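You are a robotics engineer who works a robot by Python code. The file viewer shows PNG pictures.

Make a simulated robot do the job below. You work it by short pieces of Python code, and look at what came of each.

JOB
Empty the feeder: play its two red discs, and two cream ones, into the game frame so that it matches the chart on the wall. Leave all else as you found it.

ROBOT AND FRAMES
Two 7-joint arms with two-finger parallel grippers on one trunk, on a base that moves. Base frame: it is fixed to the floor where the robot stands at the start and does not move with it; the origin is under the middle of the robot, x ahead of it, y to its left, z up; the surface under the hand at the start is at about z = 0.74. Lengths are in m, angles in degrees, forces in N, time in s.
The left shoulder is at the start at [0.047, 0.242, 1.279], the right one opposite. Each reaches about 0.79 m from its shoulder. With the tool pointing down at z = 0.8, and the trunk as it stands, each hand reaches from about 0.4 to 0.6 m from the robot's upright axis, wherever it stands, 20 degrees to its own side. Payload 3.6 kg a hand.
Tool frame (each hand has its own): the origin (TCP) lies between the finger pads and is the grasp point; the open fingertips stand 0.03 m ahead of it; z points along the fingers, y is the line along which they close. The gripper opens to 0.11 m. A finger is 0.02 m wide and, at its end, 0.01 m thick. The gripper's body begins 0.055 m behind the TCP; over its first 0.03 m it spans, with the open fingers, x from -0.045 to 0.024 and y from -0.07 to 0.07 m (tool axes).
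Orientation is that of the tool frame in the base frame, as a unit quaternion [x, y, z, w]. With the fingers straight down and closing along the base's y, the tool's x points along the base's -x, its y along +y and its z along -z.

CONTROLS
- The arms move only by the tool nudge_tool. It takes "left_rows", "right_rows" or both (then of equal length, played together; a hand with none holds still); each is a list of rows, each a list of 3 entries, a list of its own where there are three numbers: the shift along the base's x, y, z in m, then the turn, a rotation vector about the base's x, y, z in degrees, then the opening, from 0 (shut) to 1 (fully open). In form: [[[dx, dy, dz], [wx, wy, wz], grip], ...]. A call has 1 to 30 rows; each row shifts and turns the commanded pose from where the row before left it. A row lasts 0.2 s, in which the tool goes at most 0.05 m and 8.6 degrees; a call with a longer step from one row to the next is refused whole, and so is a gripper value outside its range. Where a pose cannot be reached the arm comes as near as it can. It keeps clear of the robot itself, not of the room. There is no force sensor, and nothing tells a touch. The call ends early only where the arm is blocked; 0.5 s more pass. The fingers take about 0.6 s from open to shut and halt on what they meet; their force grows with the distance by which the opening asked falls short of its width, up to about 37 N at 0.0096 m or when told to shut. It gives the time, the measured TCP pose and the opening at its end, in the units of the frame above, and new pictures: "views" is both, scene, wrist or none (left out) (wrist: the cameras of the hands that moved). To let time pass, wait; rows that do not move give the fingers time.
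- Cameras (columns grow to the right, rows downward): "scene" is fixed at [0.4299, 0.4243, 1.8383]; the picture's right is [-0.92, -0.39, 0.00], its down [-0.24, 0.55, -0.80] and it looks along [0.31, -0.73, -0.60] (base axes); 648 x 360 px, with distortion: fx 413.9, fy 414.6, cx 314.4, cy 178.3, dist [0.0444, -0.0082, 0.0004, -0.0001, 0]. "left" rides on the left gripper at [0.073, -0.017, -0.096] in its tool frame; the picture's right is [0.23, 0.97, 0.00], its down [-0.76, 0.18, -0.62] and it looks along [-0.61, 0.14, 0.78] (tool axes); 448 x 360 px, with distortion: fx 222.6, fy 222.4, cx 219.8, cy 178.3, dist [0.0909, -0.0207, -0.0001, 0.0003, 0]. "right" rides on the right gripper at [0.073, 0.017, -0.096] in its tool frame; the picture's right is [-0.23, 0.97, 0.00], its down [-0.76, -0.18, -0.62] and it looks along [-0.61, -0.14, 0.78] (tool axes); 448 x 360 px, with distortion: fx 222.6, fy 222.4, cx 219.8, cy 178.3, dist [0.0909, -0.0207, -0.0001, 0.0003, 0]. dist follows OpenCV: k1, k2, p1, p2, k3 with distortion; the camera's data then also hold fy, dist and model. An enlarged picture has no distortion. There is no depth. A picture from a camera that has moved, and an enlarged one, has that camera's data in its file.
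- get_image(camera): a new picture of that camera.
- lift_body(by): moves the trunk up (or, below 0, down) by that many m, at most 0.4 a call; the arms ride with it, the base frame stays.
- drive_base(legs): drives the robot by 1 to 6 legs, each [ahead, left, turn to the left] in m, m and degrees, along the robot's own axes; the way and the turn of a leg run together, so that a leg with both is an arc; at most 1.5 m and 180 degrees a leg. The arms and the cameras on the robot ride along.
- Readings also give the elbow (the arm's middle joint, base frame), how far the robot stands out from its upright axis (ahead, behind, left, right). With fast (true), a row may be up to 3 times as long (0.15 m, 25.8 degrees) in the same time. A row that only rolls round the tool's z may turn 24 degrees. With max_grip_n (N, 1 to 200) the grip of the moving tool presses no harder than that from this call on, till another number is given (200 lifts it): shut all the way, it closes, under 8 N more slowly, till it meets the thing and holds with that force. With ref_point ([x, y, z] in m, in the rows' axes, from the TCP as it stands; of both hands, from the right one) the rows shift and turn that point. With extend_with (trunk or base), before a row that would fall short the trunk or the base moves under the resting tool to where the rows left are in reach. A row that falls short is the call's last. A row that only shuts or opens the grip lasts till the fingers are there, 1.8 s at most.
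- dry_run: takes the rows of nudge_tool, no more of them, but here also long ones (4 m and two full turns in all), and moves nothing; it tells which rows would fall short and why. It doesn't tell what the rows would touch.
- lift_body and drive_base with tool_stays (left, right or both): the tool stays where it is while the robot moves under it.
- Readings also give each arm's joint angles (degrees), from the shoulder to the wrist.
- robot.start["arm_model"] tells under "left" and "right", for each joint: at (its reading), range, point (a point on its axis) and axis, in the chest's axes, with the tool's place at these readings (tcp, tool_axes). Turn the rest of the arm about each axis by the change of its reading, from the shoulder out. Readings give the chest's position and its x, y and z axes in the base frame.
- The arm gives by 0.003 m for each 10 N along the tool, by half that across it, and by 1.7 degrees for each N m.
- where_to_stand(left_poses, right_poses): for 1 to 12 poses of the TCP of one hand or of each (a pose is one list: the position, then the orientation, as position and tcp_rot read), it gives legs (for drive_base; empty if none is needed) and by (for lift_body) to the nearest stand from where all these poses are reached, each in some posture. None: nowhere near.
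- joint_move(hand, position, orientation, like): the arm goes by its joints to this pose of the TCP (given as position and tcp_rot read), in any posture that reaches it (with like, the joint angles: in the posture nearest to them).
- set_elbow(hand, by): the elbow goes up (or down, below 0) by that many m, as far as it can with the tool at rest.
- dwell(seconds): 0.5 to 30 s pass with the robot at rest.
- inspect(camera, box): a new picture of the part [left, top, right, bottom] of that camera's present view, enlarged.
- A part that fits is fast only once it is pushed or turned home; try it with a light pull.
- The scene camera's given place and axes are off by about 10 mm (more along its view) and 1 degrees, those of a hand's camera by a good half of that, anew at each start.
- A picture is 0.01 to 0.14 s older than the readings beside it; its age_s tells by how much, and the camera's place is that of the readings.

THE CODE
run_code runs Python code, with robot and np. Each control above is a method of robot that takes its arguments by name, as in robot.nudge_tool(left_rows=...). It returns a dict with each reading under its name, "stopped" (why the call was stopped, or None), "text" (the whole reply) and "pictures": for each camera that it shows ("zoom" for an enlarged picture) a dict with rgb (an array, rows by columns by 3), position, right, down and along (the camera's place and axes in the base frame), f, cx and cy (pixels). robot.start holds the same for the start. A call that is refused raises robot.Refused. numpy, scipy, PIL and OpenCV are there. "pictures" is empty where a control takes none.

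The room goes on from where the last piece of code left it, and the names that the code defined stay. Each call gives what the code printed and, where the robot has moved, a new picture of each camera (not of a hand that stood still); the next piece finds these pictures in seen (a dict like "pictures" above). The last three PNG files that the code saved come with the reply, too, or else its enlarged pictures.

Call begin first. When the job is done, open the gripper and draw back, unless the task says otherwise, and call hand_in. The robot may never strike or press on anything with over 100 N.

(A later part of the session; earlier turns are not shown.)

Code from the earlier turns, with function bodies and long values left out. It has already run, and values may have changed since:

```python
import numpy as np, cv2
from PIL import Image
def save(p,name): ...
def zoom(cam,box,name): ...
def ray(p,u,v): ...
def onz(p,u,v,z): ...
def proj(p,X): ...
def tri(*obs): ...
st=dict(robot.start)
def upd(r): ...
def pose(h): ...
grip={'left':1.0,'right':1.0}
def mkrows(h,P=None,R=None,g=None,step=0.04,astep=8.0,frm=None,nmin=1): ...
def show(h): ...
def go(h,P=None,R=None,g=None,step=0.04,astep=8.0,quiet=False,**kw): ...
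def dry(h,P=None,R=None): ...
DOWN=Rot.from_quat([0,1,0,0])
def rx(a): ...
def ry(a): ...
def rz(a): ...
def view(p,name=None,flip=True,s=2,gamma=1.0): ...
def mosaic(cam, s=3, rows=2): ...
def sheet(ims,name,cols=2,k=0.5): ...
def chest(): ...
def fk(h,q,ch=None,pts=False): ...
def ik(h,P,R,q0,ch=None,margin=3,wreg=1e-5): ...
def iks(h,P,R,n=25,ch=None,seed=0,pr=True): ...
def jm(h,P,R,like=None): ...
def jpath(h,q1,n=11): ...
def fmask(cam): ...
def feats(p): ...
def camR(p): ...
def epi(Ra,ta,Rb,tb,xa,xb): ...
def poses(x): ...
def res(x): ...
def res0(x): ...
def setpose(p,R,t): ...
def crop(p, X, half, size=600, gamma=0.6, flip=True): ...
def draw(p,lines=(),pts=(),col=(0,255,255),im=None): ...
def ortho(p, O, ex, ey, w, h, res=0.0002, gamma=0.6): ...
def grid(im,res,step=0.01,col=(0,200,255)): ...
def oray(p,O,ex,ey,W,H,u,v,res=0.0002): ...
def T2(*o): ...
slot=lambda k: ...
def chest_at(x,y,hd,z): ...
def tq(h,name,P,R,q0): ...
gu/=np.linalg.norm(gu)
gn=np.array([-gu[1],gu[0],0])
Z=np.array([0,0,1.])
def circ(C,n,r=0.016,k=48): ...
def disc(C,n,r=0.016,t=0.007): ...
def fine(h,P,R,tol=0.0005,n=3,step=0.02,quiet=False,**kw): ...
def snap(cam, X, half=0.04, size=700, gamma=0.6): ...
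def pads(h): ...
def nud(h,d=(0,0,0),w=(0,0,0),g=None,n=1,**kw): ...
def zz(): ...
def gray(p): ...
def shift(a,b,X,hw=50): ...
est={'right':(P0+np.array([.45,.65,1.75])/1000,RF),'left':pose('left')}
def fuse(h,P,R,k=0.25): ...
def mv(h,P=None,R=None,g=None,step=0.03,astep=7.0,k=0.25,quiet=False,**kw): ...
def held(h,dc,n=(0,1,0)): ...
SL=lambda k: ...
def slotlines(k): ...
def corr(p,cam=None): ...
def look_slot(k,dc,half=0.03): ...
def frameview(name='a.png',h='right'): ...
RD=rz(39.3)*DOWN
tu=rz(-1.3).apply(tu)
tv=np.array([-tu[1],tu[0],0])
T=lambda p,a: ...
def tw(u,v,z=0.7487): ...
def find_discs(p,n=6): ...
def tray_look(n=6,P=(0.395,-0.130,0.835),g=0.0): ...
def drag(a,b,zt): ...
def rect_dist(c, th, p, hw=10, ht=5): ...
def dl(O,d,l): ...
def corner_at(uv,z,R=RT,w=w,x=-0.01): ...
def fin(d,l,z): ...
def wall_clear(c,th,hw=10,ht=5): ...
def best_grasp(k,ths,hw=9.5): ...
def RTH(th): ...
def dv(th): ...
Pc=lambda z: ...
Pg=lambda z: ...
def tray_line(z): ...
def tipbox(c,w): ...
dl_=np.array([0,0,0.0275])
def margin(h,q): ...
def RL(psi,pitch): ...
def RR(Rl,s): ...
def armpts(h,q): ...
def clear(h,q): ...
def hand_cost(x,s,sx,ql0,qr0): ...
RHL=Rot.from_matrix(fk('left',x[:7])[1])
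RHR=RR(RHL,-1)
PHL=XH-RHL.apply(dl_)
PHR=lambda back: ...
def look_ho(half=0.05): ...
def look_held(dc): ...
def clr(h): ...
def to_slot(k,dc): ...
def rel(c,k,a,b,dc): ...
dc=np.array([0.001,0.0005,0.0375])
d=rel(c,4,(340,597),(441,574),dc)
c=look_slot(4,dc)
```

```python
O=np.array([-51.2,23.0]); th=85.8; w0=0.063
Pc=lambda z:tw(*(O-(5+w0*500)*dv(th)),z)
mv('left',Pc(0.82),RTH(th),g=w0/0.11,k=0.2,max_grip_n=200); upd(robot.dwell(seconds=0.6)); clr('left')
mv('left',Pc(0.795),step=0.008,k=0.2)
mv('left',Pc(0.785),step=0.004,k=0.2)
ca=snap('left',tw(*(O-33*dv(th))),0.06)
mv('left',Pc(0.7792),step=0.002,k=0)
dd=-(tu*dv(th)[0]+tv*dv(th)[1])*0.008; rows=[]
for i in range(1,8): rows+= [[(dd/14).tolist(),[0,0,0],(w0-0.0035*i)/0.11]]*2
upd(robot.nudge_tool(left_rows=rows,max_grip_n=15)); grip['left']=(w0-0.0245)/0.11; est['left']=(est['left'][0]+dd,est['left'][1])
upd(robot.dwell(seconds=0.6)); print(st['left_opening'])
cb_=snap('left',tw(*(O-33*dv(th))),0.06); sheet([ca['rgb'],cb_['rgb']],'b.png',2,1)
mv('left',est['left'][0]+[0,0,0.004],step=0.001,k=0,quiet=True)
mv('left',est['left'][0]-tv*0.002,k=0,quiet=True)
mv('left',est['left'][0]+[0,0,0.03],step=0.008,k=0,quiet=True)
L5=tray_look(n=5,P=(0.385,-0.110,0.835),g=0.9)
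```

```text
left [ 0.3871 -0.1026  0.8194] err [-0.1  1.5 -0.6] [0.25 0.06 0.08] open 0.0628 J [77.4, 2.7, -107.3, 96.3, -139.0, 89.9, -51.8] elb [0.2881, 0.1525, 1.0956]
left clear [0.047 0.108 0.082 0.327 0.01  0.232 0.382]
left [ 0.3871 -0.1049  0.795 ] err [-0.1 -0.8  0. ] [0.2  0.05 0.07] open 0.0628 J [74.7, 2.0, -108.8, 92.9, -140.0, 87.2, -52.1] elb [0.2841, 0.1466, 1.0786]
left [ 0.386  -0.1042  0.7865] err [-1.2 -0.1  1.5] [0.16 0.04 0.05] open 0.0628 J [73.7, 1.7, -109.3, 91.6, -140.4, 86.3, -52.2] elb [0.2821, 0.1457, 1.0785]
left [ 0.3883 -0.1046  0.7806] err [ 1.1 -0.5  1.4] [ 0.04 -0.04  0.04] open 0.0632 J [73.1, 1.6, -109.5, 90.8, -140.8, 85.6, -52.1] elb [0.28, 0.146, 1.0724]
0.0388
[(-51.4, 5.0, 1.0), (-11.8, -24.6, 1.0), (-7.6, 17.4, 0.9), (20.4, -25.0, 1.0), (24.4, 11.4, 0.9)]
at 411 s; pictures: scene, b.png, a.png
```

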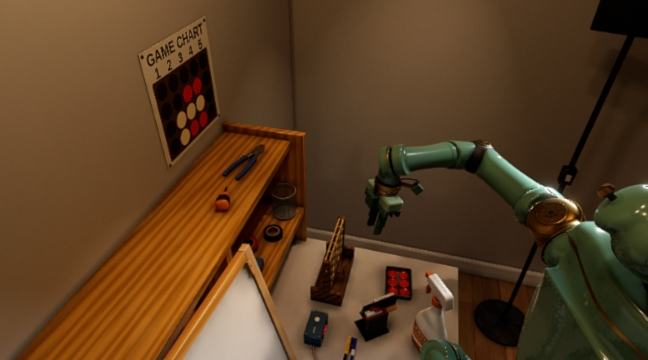

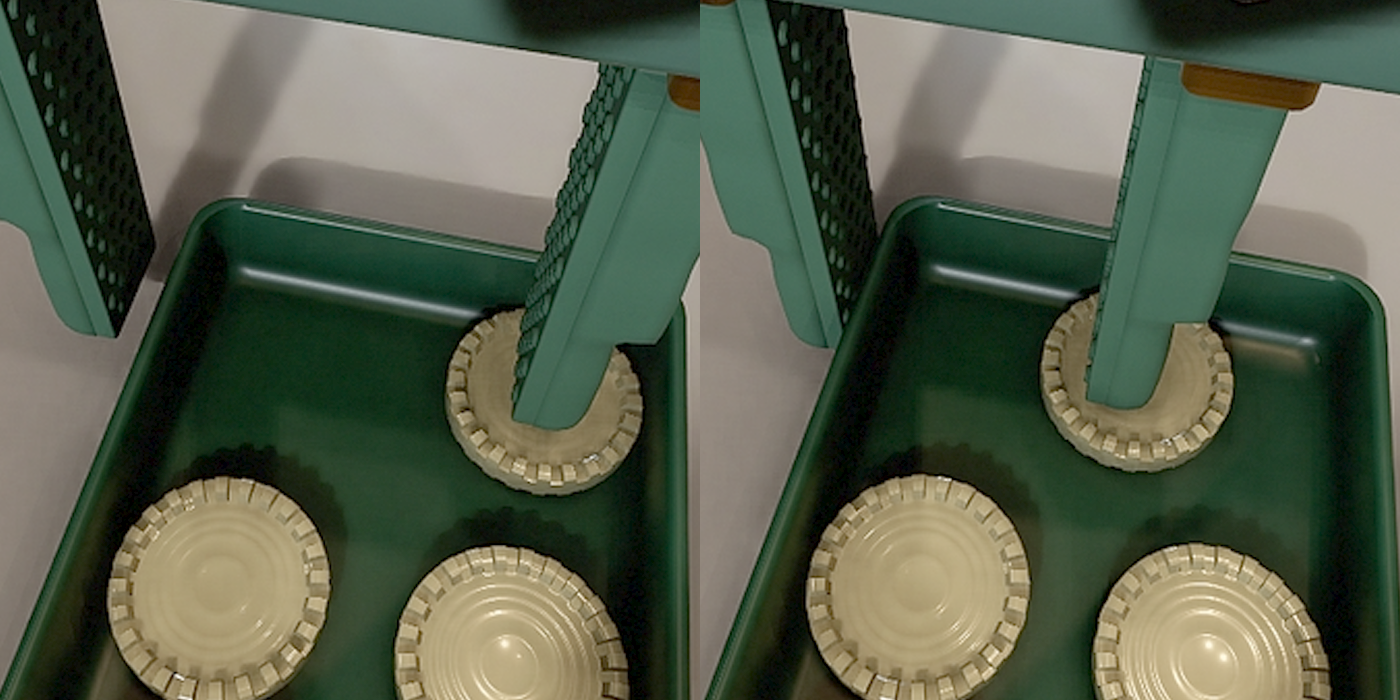

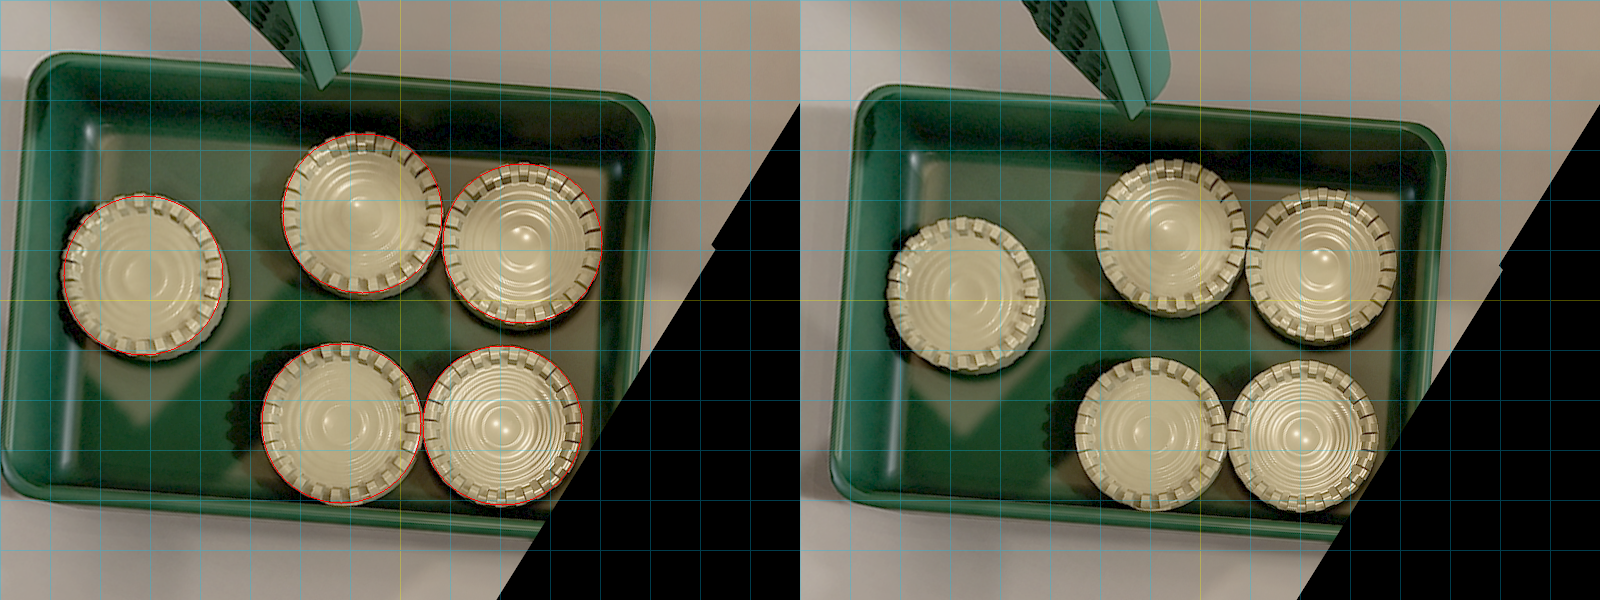

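```python
O=np.array([-51.6,5.0]); w0=0.041
Pg=lambda z:tw(*O,z)
mv('left',Pg(0.82),RTH(th),g=w0/0.11,k=0.2,max_grip_n=200); upd(robot.dwell(seconds=0.6))
mv('left',Pg(0.795),step=0.008,k=0.2)
mv('left',Pg(0.7835),step=0.003,k=0.2)
mv('left',Pg(0.7745),step=0.0015,k=0)
c=snap('left',tw(*O),0.045); sheet([c['rgb'],draw(c,[circ(tw(*O),Z)]+tipbox(c,st['left_opening']))],'b.png',2,1)
```

```text
left [ 0.4048 -0.1078  0.8203] err [-0.5  0.4  0.3] [ 0.    0.   -0.08] open 0.0409 J [77.7, 0.7, -106.9, 91.5, -136.8, 88.5, -54.4] elb [0.2939, 0.1415, 1.0985]
left [ 0.406  -0.1081  0.7947] err [ 0.7  0.1 -0.3] [ 0.    0.   -0.06] open 0.0409 J [74.9, -0.1, -108.3, 87.8, -137.7, 85.8, -54.8] elb [0.2881, 0.1382, 1.0871]
left [ 0.4053 -0.1077  0.7828] err [ 0.   0.5 -0.7] [ 0.    0.   -0.05] open 0.0409 J [73.6, -0.4, -108.9, 86.3, -138.2, 84.6, -54.9] elb [0.287, 0.1348, 1.0762]
left [ 0.4047 -0.1081  0.7741] err [-0.6  0.1 -0.4] [ 0.    0.   -0.04] open 0.0409 J [72.6, -0.7, -109.4, 84.9, -138.4, 83.6, -55.1] elb [0.2843, 0.1323, 1.0739]
at 419 s; pictures: scene, left, b.png
```

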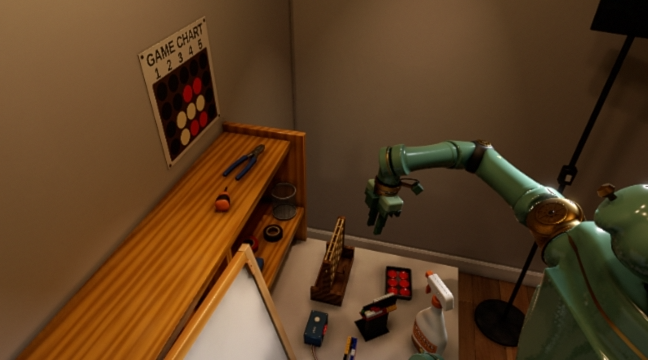

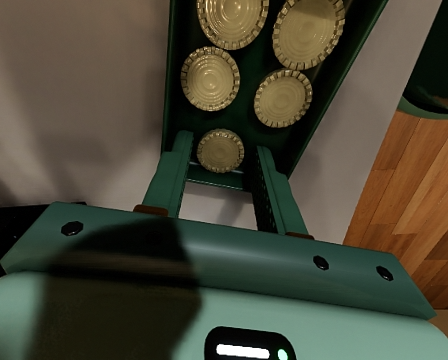

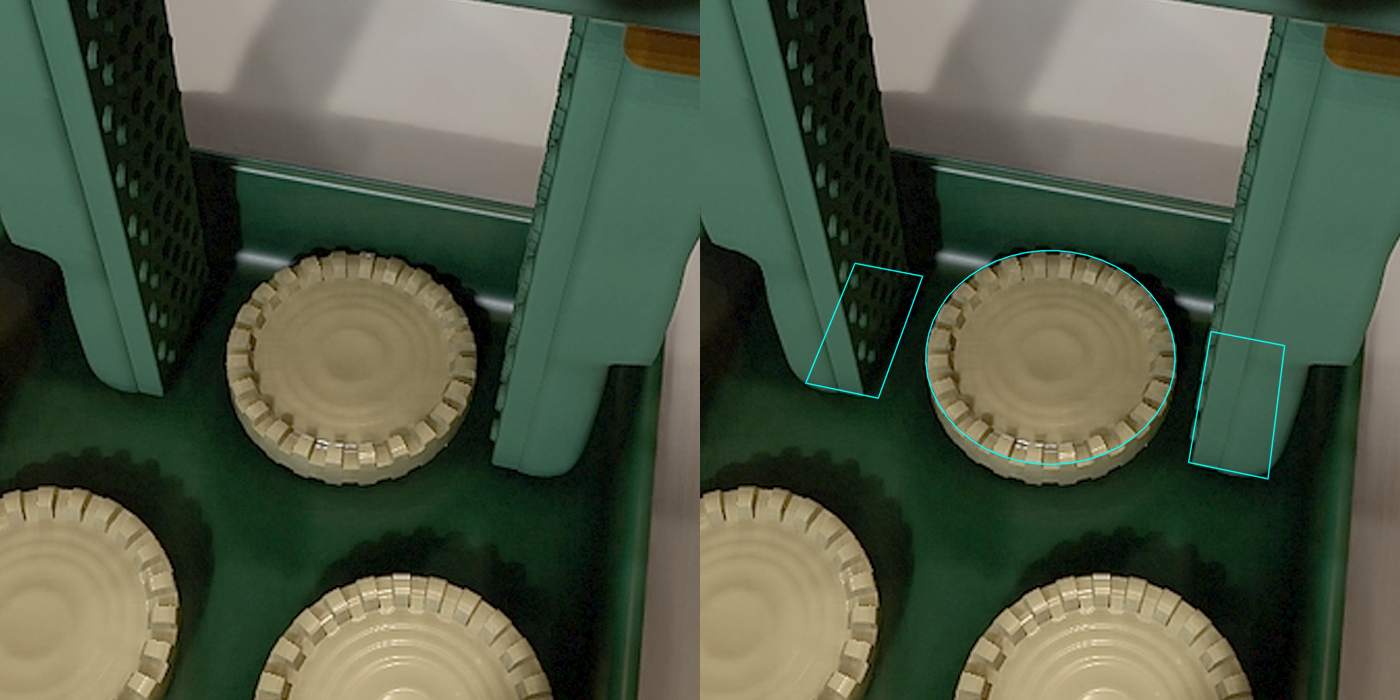

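```python
nud('left',g=0.0,max_grip_n=15); upd(robot.dwell(seconds=1.0)); print(st['left_opening'])
mv('left',est['left'][0]+tu*0.001+[0,0,0.025],step=0.004,k=0)
mv('left',est['left'][0]+[0,0,0.06],step=0.015)
p,r=pose('left'); c=snap('left',p+r.apply([0,0,.028]),0.035)
sheet([c['rgb'],draw(c,disc(c['tcp']+c['rot'].apply(dl_),c['rot'].apply([0,0,1])))],'b.png',2,1)
if st['left_opening']>0.028:
    mv('left',[0.41,-0.07,1.0],RD,quiet=True); dry('left',PHL,RHL)
    mv('left',PHL,RHL,k=0.4); clr('left')
    dry('right',PHR(0.07),RHR)
```

```text
0.031
left [ 0.4046 -0.1097  0.7999] err [-0.6 -0.5  0.4] [ 0.09  0.07 -0.04] open 0.031 J [75.6, -0.2, -108.4, 88.5, -137.1, 86.1, -54.4] elb [0.2911, 0.1378, 1.0882]
left [ 0.4058 -0.109   0.8578] err [ 0.6  0.2 -1.7] [ 0.09  0.07 -0.04] open 0.031 J [81.9, 1.4, -104.5, 96.0, -134.7, 92.4, -54.1] elb [0.2984, 0.1509, 1.123]
every row is in reach
left [ 0.4823 -0.103   1.0613] err [ 1.7 -0.8  1.7] [-0.44  0.14  0.12] open 0.031 J [106.8, 19.9, -101.6, 116.2, -128.3, 48.4, -158.2] elb [0.2578, 0.2422, 1.2492]
left clear [0.126 0.194 0.101 0.307 0.257 0.178 0.328]
every row is in reach
at 431 s; pictures: scene, left, b.png
```

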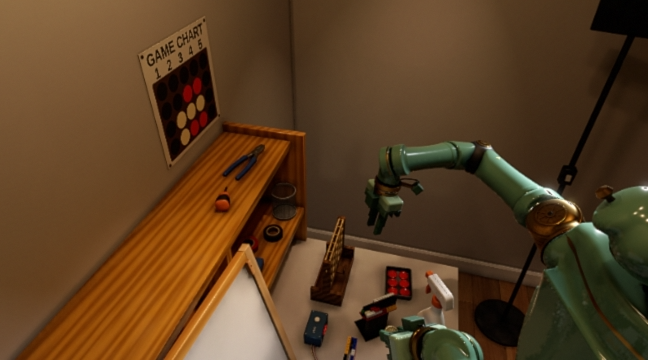

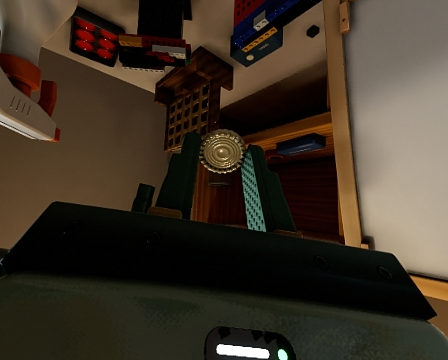

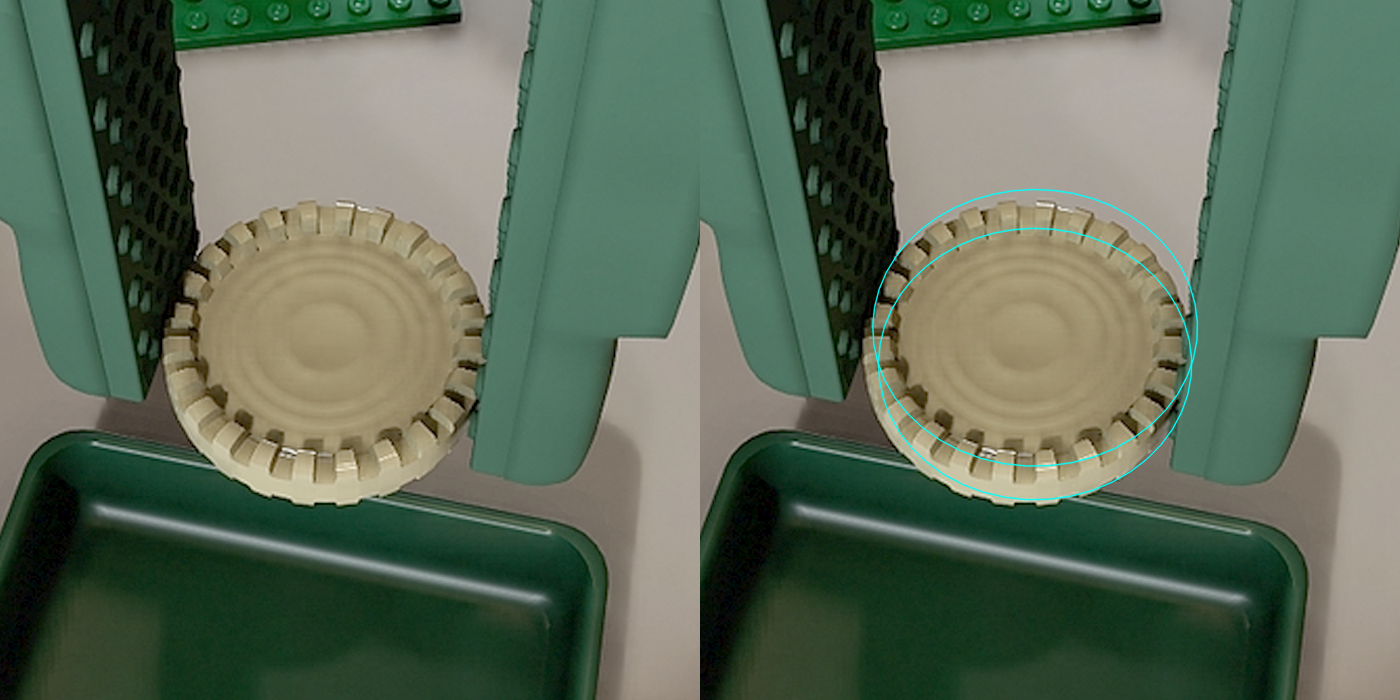

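```python
mv('right',[0.60,-0.30,1.13],rz(45)*DOWN,g=0.24,quiet=True); clr('right')
mv('right',PHR(0.07),RHR,k=0.4); clr('right')
mv('right',PHR(0.04),RHR,k=0.3)
mv('right',PHR(0.012)+RHR.apply([-.001,.001,0]),step=0.008,k=0.1); clr('right')
cr,cl=look_ho(0.035)
```

```text
right clear [0.133 0.201 0.187 0.189 0.321 0.104 0.203]
right [ 0.5368 -0.1787  1.113 ] err [-1.6  0.  -0.5] [-0.35 -0.1   0.13] open 0.0268 J [72.6, 54.8, -50.9, 106.2, 147.7, -98.7, 60.7] elb [0.4973, -0.5366, 1.1444]
right clear [0.112 0.208 0.141 0.221 0.309 0.073 0.215]
right [ 0.526  -0.1589  1.0916] err [-0.2  1.9 -1.2] [-0.01  0.35  0.02] open 0.0268 J [69.8, 52.6, -51.4, 107.9, 142.7, -94.7, 60.1] elb [0.4974, -0.5259, 1.1295]
right [ 0.5148 -0.143   1.0748] err [-0.2 -0.1  0.5] [-0.01  0.25  0.01] open 0.0268 J [67.8, 50.3, -52.4, 109.3, 138.0, -91.5, 60.5] elb [0.4968, -0.5135, 1.1183]
right clear [0.106 0.19  0.109 0.219 0.271 0.071 0.223]
disc in right tool [ 0.888  -0.8165 46.2467] [-0.0015 -1.     -0.007 ]
at 439 s; pictures: scene, right, a.png
```

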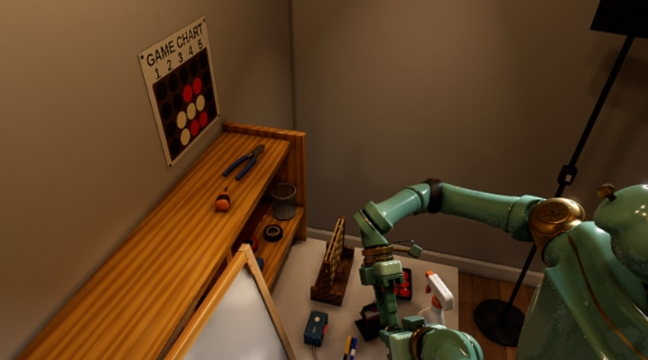

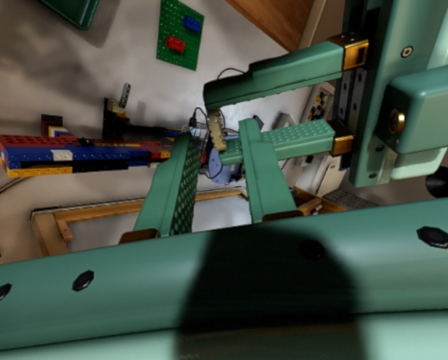

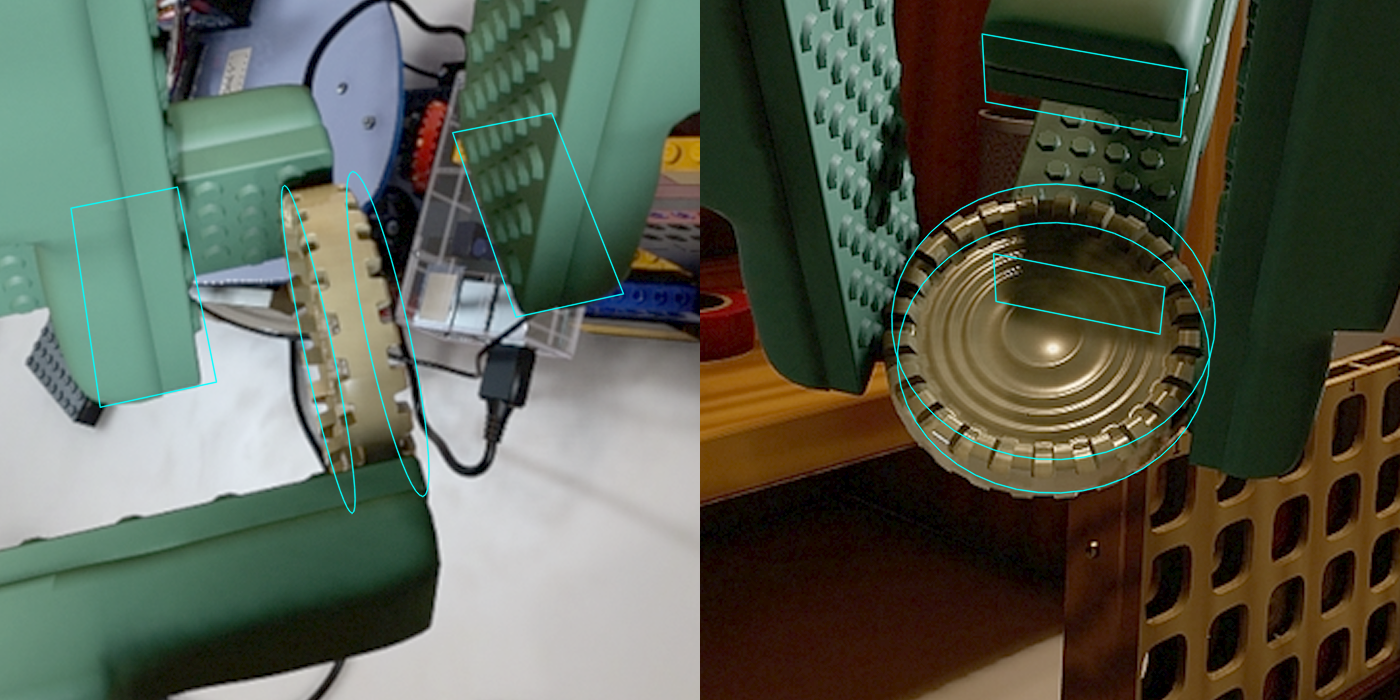

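```python
mv('right',est['right'][0]+RHR.apply([0.0005,-0.0002,0.014]),step=0.004,k=0)
nud('right',g=0.0,max_grip_n=15); upd(robot.dwell(seconds=1.0)); print(st['right_opening'],st['left_opening'])
cr,cl=look_ho(0.035); Image.open('a.png').save('b.png')
if 0.0045<st['right_opening']<0.007:
    nud('left',g=0.6,max_grip_n=200); upd(robot.dwell(seconds=0.6))
    mv('left',est['left'][0]+RHL.apply([0,0,-0.03]),step=0.01); print(st['right_opening'])
    dc=np.array([0.0003,0.0005,0.0355]); look_held(dc)
```

```text
right [ 0.508  -0.135   1.0644] err [-1.  -0.  -0.1] [-0.01  0.22  0.01] open 0.0268 J [66.6, 49.3, -52.9, 110.0, 135.6, -89.9, 60.5] elb [0.4986, -0.5112, 1.1132]
0.0056 0.031
disc in right tool [-0.2982 -0.8096 32.0014] [ 0.0034 -1.     -0.0078]
left [ 0.4665 -0.0896  1.0819] err [ 0.9 -1.1  0.2] [ 0.2   0.11 -0.02] open 0.0659 J [109.6, 23.5, -100.9, 120.1, -125.2, 49.4, -159.6] elb [0.2412, 0.2546, 1.2675]
0.0056
at 447 s; pictures: scene, right, left, b.png, a.png
```

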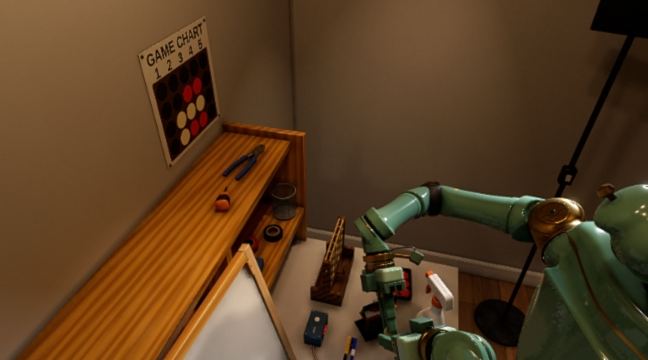

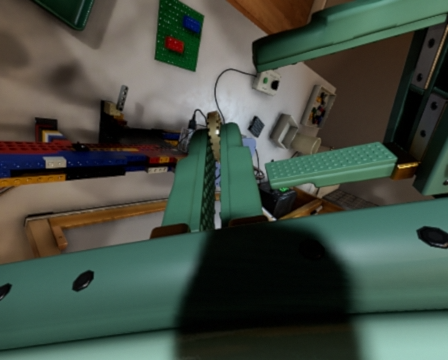

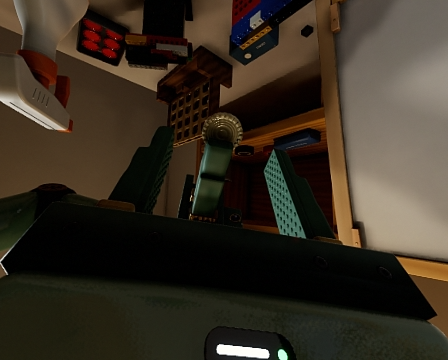

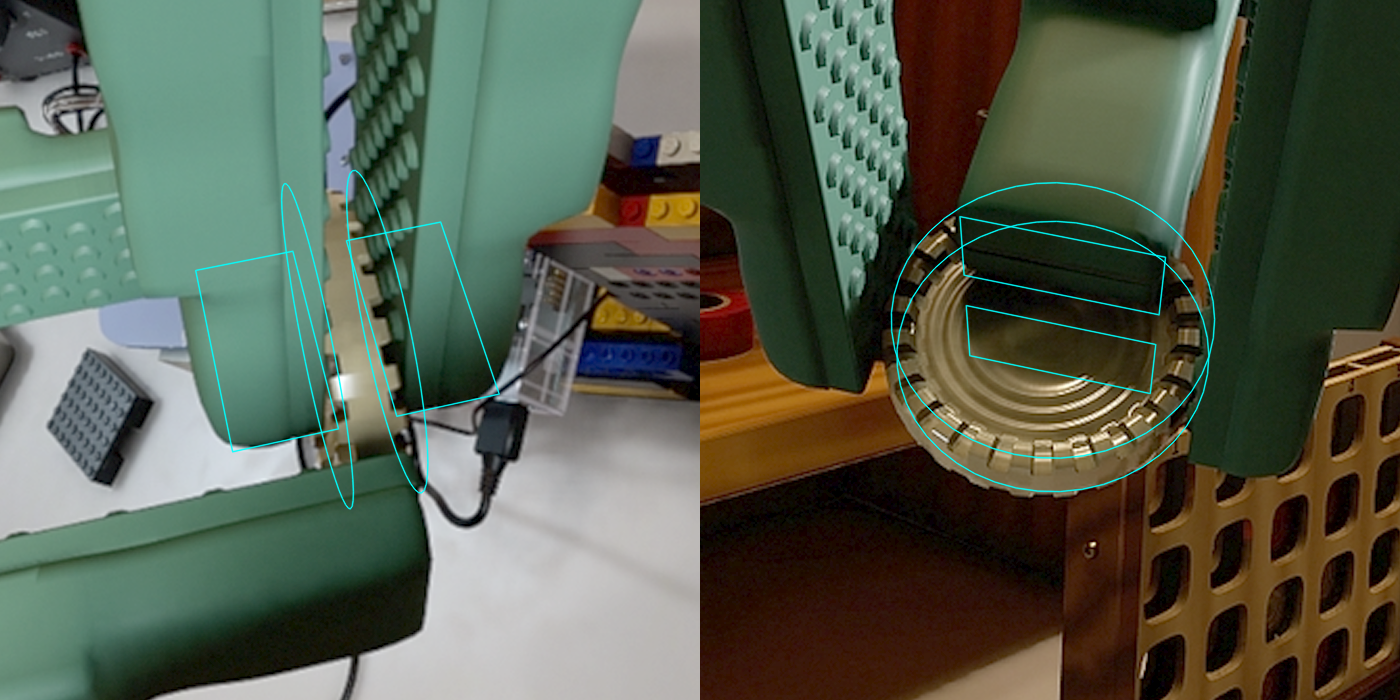

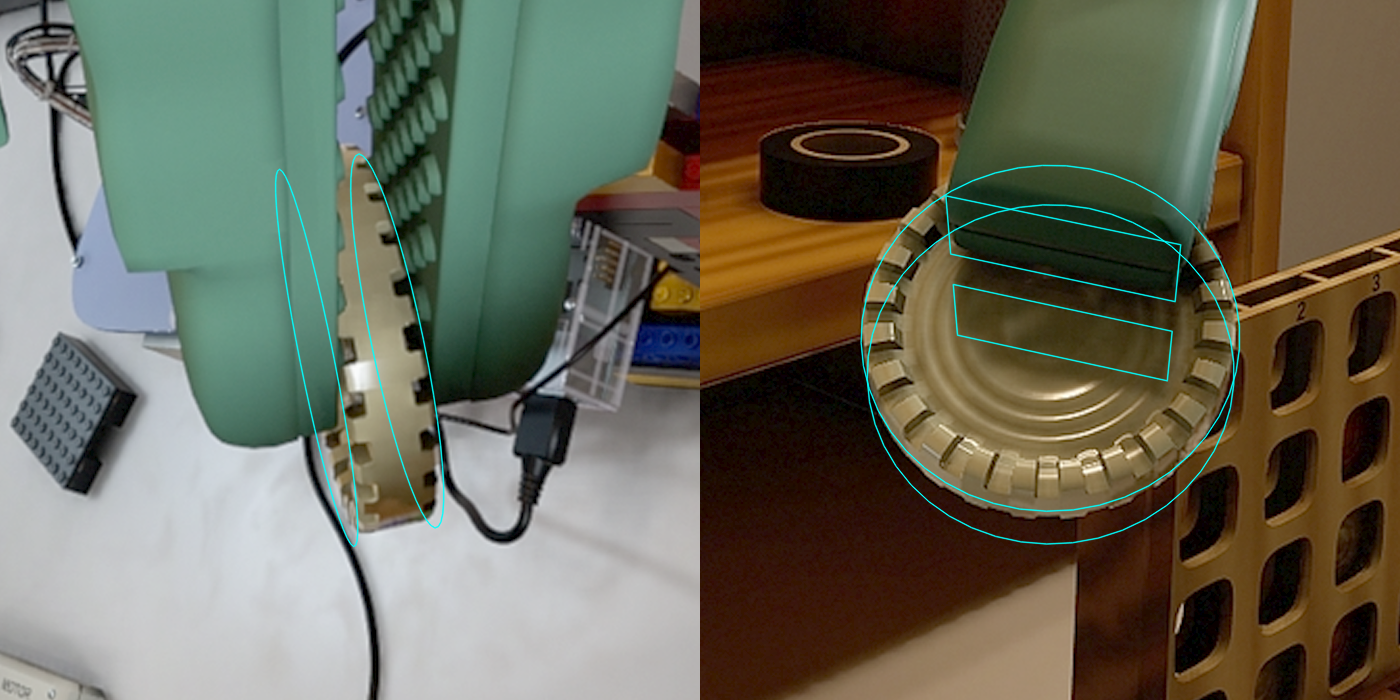

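```python
dc=np.array([0.0002,0.0005,0.0336])
mv('right',PHR(0.06),RHR,quiet=True)
mv('right',[0.60,-0.27,1.11],rz(60)*DOWN); clr('right')
c=to_slot(2,dc)
```

```text
right [ 0.5986 -0.2694  1.1098] err [-1.4  0.6 -0.2] [-0.1  -0.06  0.1 ] open 0.0056 J [94.8, 55.4, -69.5, 106.5, 146.5, -138.2, 69.0] elb [0.5066, -0.5315, 1.2098]
right clear [0.121 0.181 0.154 0.181 0.301 0.07  0.191]
right [ 0.6796 -0.4189  1.079 ] err [-0.4  1.1 -1. ] [ 0.42 -0.21 -0.17] open 0.0056 J [78.0, 68.2, -52.7, 91.6, 137.1, -140.1, 0.9] elb [0.4642, -0.5918, 1.179]
right clear [0.163 0.166 0.242 0.106 0.269 0.174 0.106]
right [ 0.7437 -0.4051  1.0164] err [-0.1 -0.5  0.2] [-0.09  0.08 -0.33] open 0.0056 J [70.5, 53.9, -44.4, 71.1, 117.3, -135.0, -15.0] elb [0.4978, -0.5293, 1.1376]
right [ 0.7447 -0.4045  0.9831] err [0.9 0.1 0.9] [-0.09  0.08  0.4 ] open 0.0056 J [65.8, 53.0, -42.7, 70.6, 111.5, -129.1, -20.1] elb [0.4886, -0.5328, 1.122]
disc rel slot (along, across, up) mm [ 0.089   1.4514 25.793 ] [-0.1243  0.1659  0.3353]
at 458 s; pictures: scene, right, a.png
```

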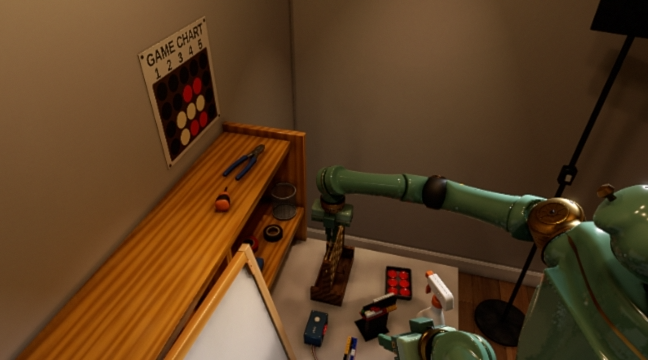

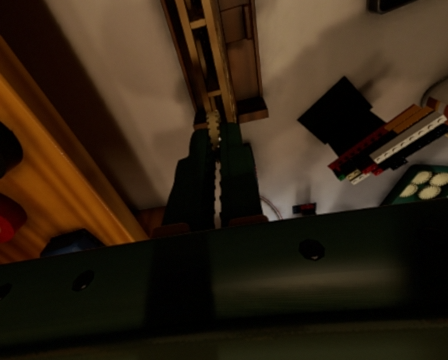

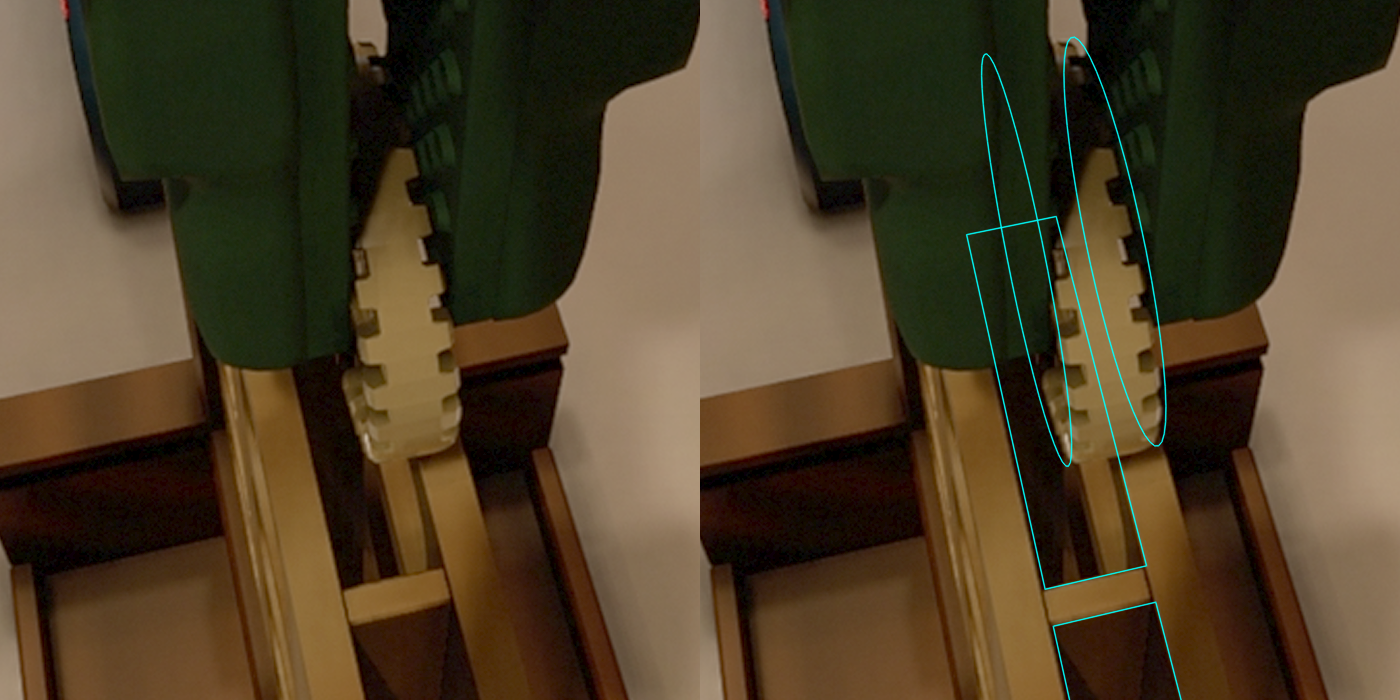

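```python
d=rel(c,2,(343,591),(444,568),dc)
mv('right',est['right'][0]-gn*(d@gn)-gu*(d@gu)-[0,0,0.006],step=0.004,k=0)
c=look_slot(2,dc)
```

```text
disc rel seen slot mm: along -0.08 across 1.65 up 25.8
right [ 0.7425 -0.4049  0.9776] err [ 0.1 -0.   1.2] [-0.06  0.06  0.3 ] open 0.0056 J [64.7, 53.3, -42.5, 71.2, 110.8, -128.1, -20.5] elb [0.4899, -0.5349, 1.1162]
disc rel slot (along, across, up) mm [-0.1456 -0.6434 21.0245] [-0.1081  0.0637  0.2875]
at 459 s; pictures: scene, right, a.png
```

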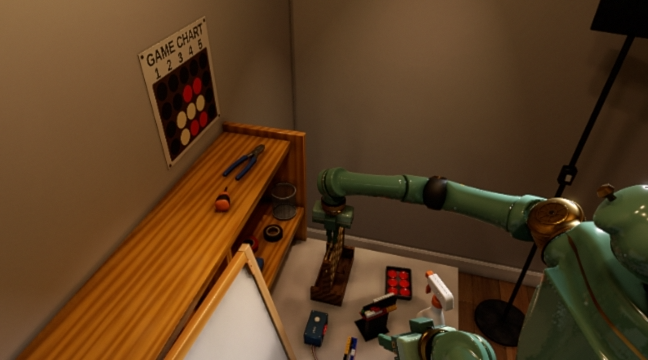

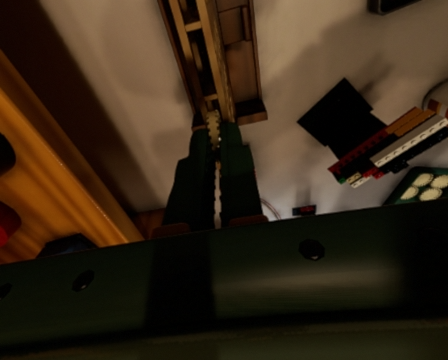

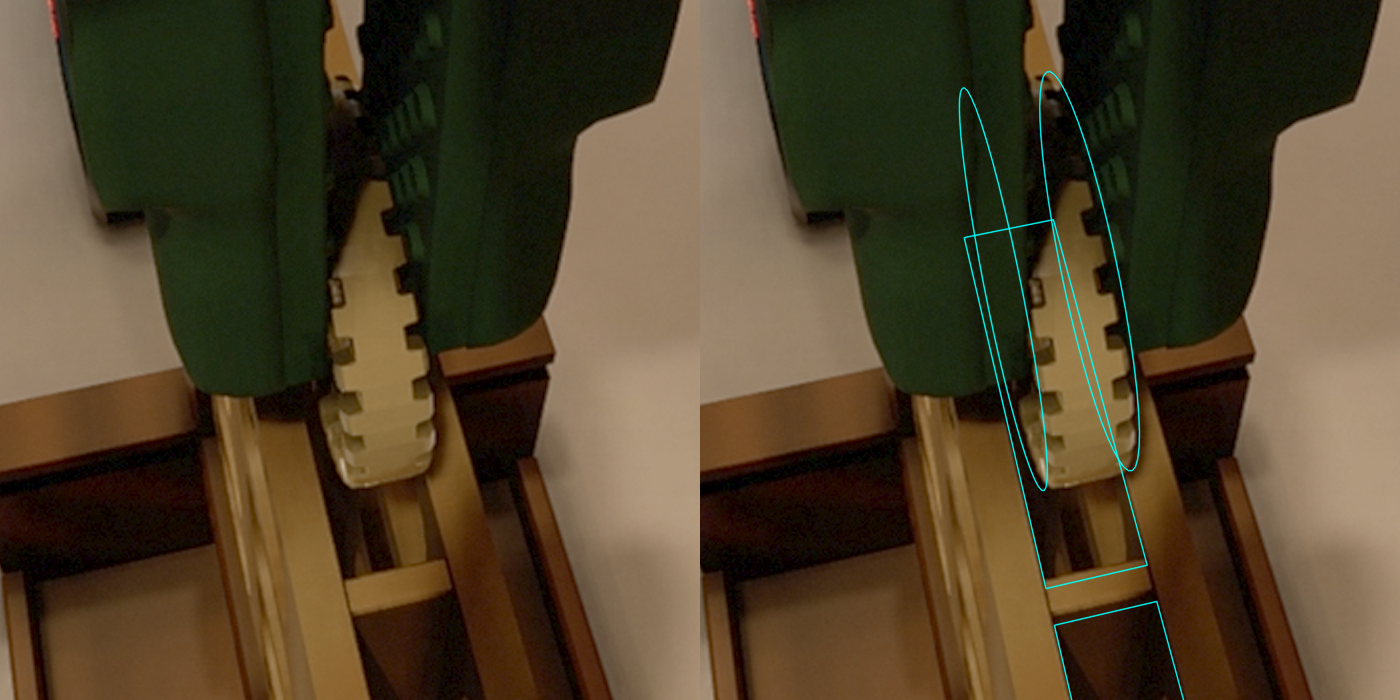

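```python
d=rel(c,2,(344,581),(445,558),dc)
mv('right',est['right'][0]-gn*(d@gn)*0.8-gu*(d@gu)*0.5-[0,0,0.002],step=0.004,k=0)
mv('right',est['right'][0]-[0,0,0.007],step=0.002,k=0)
c=look_slot(2,dc)
```

```text
disc rel seen slot mm: along 0.44 across -0.66 up 21.0
right [ 0.7426 -0.4041  0.9751] err [-0.3  0.5  0.7] [-0.06  0.06  0.3 ] open 0.0056 J [64.5, 53.1, -42.4, 71.0, 110.3, -127.6, -20.9] elb [0.4887, -0.5327, 1.1175]
right [ 0.7439 -0.4048  0.9671] err [ 1.  -0.2 -0.3] [-0.06  0.06  0.3 ] open 0.0056 J [63.7, 52.8, -42.2, 70.7, 109.2, -126.5, -21.8] elb [0.486, -0.534, 1.1165]
disc rel slot (along, across, up) mm [-0.4178  1.5325 10.1353] [-0.1642  0.2273  0.3766]
at 462 s; pictures: scene, right, a.png
```

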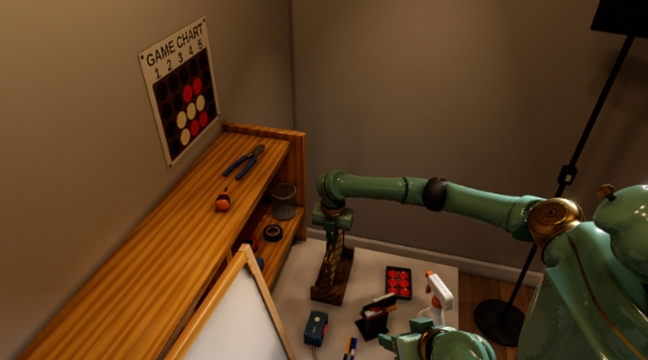

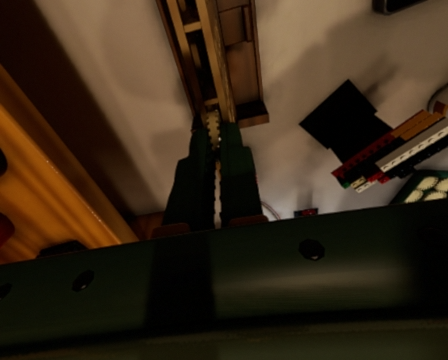

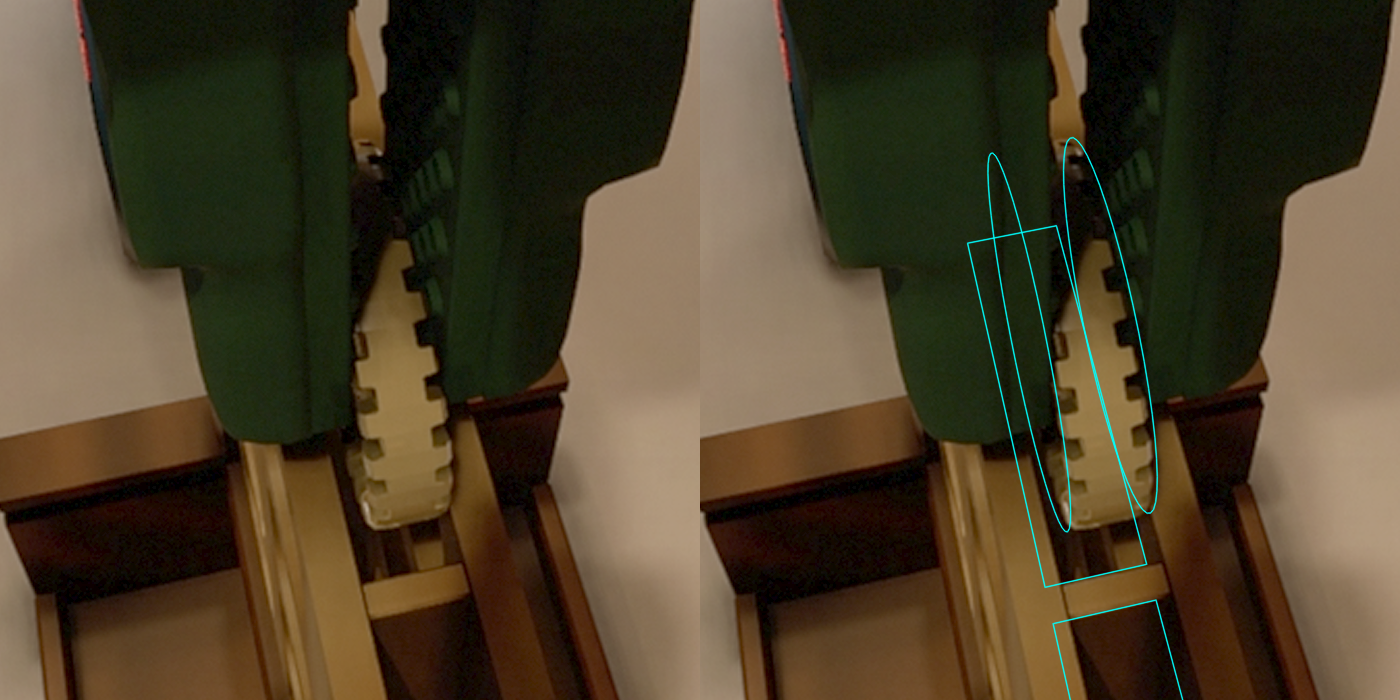

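```python
d=rel(c,2,(362,585),(463,562),dc)
mv('right',est['right'][0]-gn*(d@gn)*0.5-[0,0,0.0075],step=0.0025,k=0)
c=look_slot(2,dc)
```

```text
disc rel seen slot mm: along -0.59 across 0.11 up 10.1
right [ 0.7428 -0.4052  0.9607] err [-0.1 -0.6  0.8] [-0.06  0.06  0.3 ] open 0.0056 J [62.8, 52.6, -42.0, 70.4, 108.0, -125.2, -22.8] elb [0.4884, -0.5313, 1.1107]
disc rel slot (along, across, up) mm [ 0.4014 -0.4757  3.0988] [-0.116   0.2131  0.3011]
at 464 s; pictures: scene, right, a.png
```

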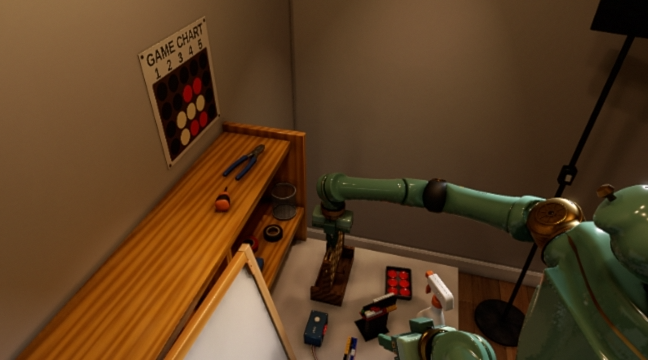

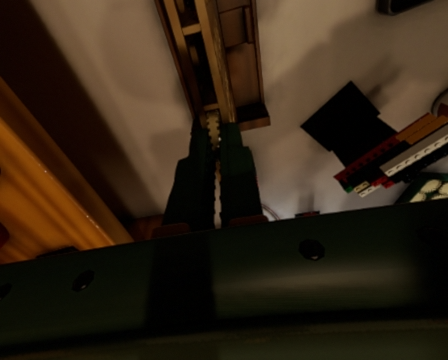

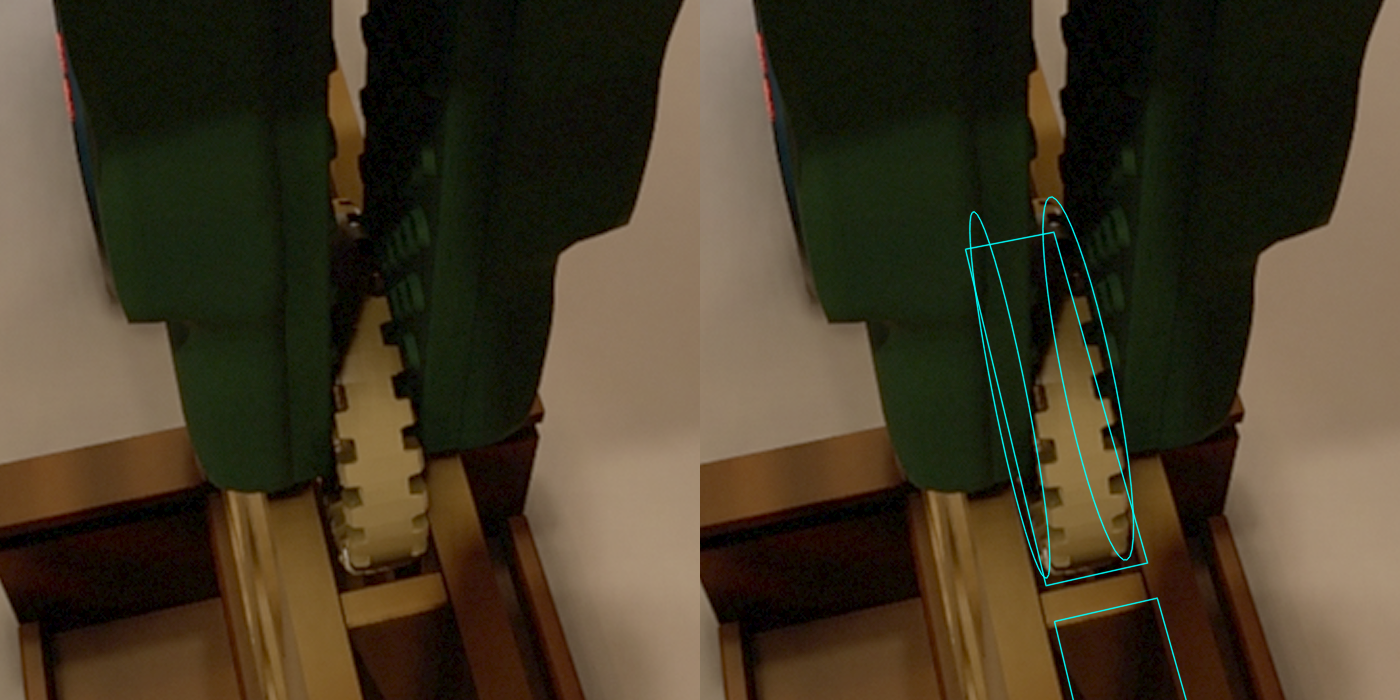

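```python
nud('right',g=0.24); upd(robot.dwell(seconds=1.0))
mv('right',est['right'][0]+[0,0,0.08],g=0.5,quiet=True)
mv('right',[0.58,-0.45,1.09],rz(25)*ry(-18)*DOWN,g=1.0,max_grip_n=200); clr('right')
m=frameview('b.png')
mv('left',[0.41,-0.06,1.0],RD,g=0.0,quiet=True)
mv('left',[0.405,-0.12,0.88],RD,k=0.3); clr('left')
mv('left',tw(-7.6,17.4,0.82),RD,k=0.3)
drag((-7.6,17.4),(5.2,21.0),0.7785)
L5=tray_look(n=4,P=(0.393,-0.120,0.835),g=0.9)
```

```text
right [ 0.5801 -0.4512  1.0897] err [ 0.1 -1.2 -0.3] [-0.11 -0.06  0.13] open 0.1099 J [62.5, 102.4, -47.1, 127.1, 119.5, -91.5, 55.5] elb [0.3282, -0.6871, 1.2507]
right clear [0.124 0.172 0.273 0.164 0.281 0.236 0.234]
left [ 0.4041 -0.1192  0.8818] err [-0.9  0.8  1.8] [ 0.15 -0.07 -0.29] open 0.0001 J [89.6, -1.5, -108.2, 97.3, -125.8, 87.2, -89.9] elb [0.3083, 0.144, 1.1597]
left clear [0.048 0.114 0.077 0.3   0.07  0.223 0.373]
left [ 0.4138 -0.1539  0.8202] err [ 0.7 -0.7  0.2] [ 0.04 -0.11  0.11] open 0.0001 J [81.8, -9.3, -112.2, 84.4, -128.0, 82.5, -89.9] elb [0.3119, 0.096, 1.1184]
left [ 0.4128 -0.1526  0.7836] err [-0.3  0.6 -0.4] [ 0.15 -0.07  0.11] open 0.0001 J [77.5, -10.4, -114.7, 79.3, -129.2, 79.1, -90.5] elb [0.3047, 0.0876, 1.0961]
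left [ 0.413  -0.1537  0.7803] err [-0.1 -0.5  1.8] [0.   0.   0.11] open 0.0001 J [77.0, -10.6, -114.9, 78.6, -129.2, 78.7, -90.6] elb [0.3048, 0.0865, 1.0939]
left [ 0.4156 -0.1678  0.7809] err [ 0.2 -1.5  2.4] [ 0.15 -0.07  0.32] open 0.0001 J [76.5, -13.0, -114.9, 76.1, -128.8, 78.9, -90.9] elb [0.3067, 0.0708, 1.092]
[(-80.0, -3.0, 0.8), (1.4, -21.0, 1.0), (5.4, 21.0, 0.9), (37.6, 15.4, 0.9)]
at 489 s; pictures: scene, right, left, b.png, a.png
```

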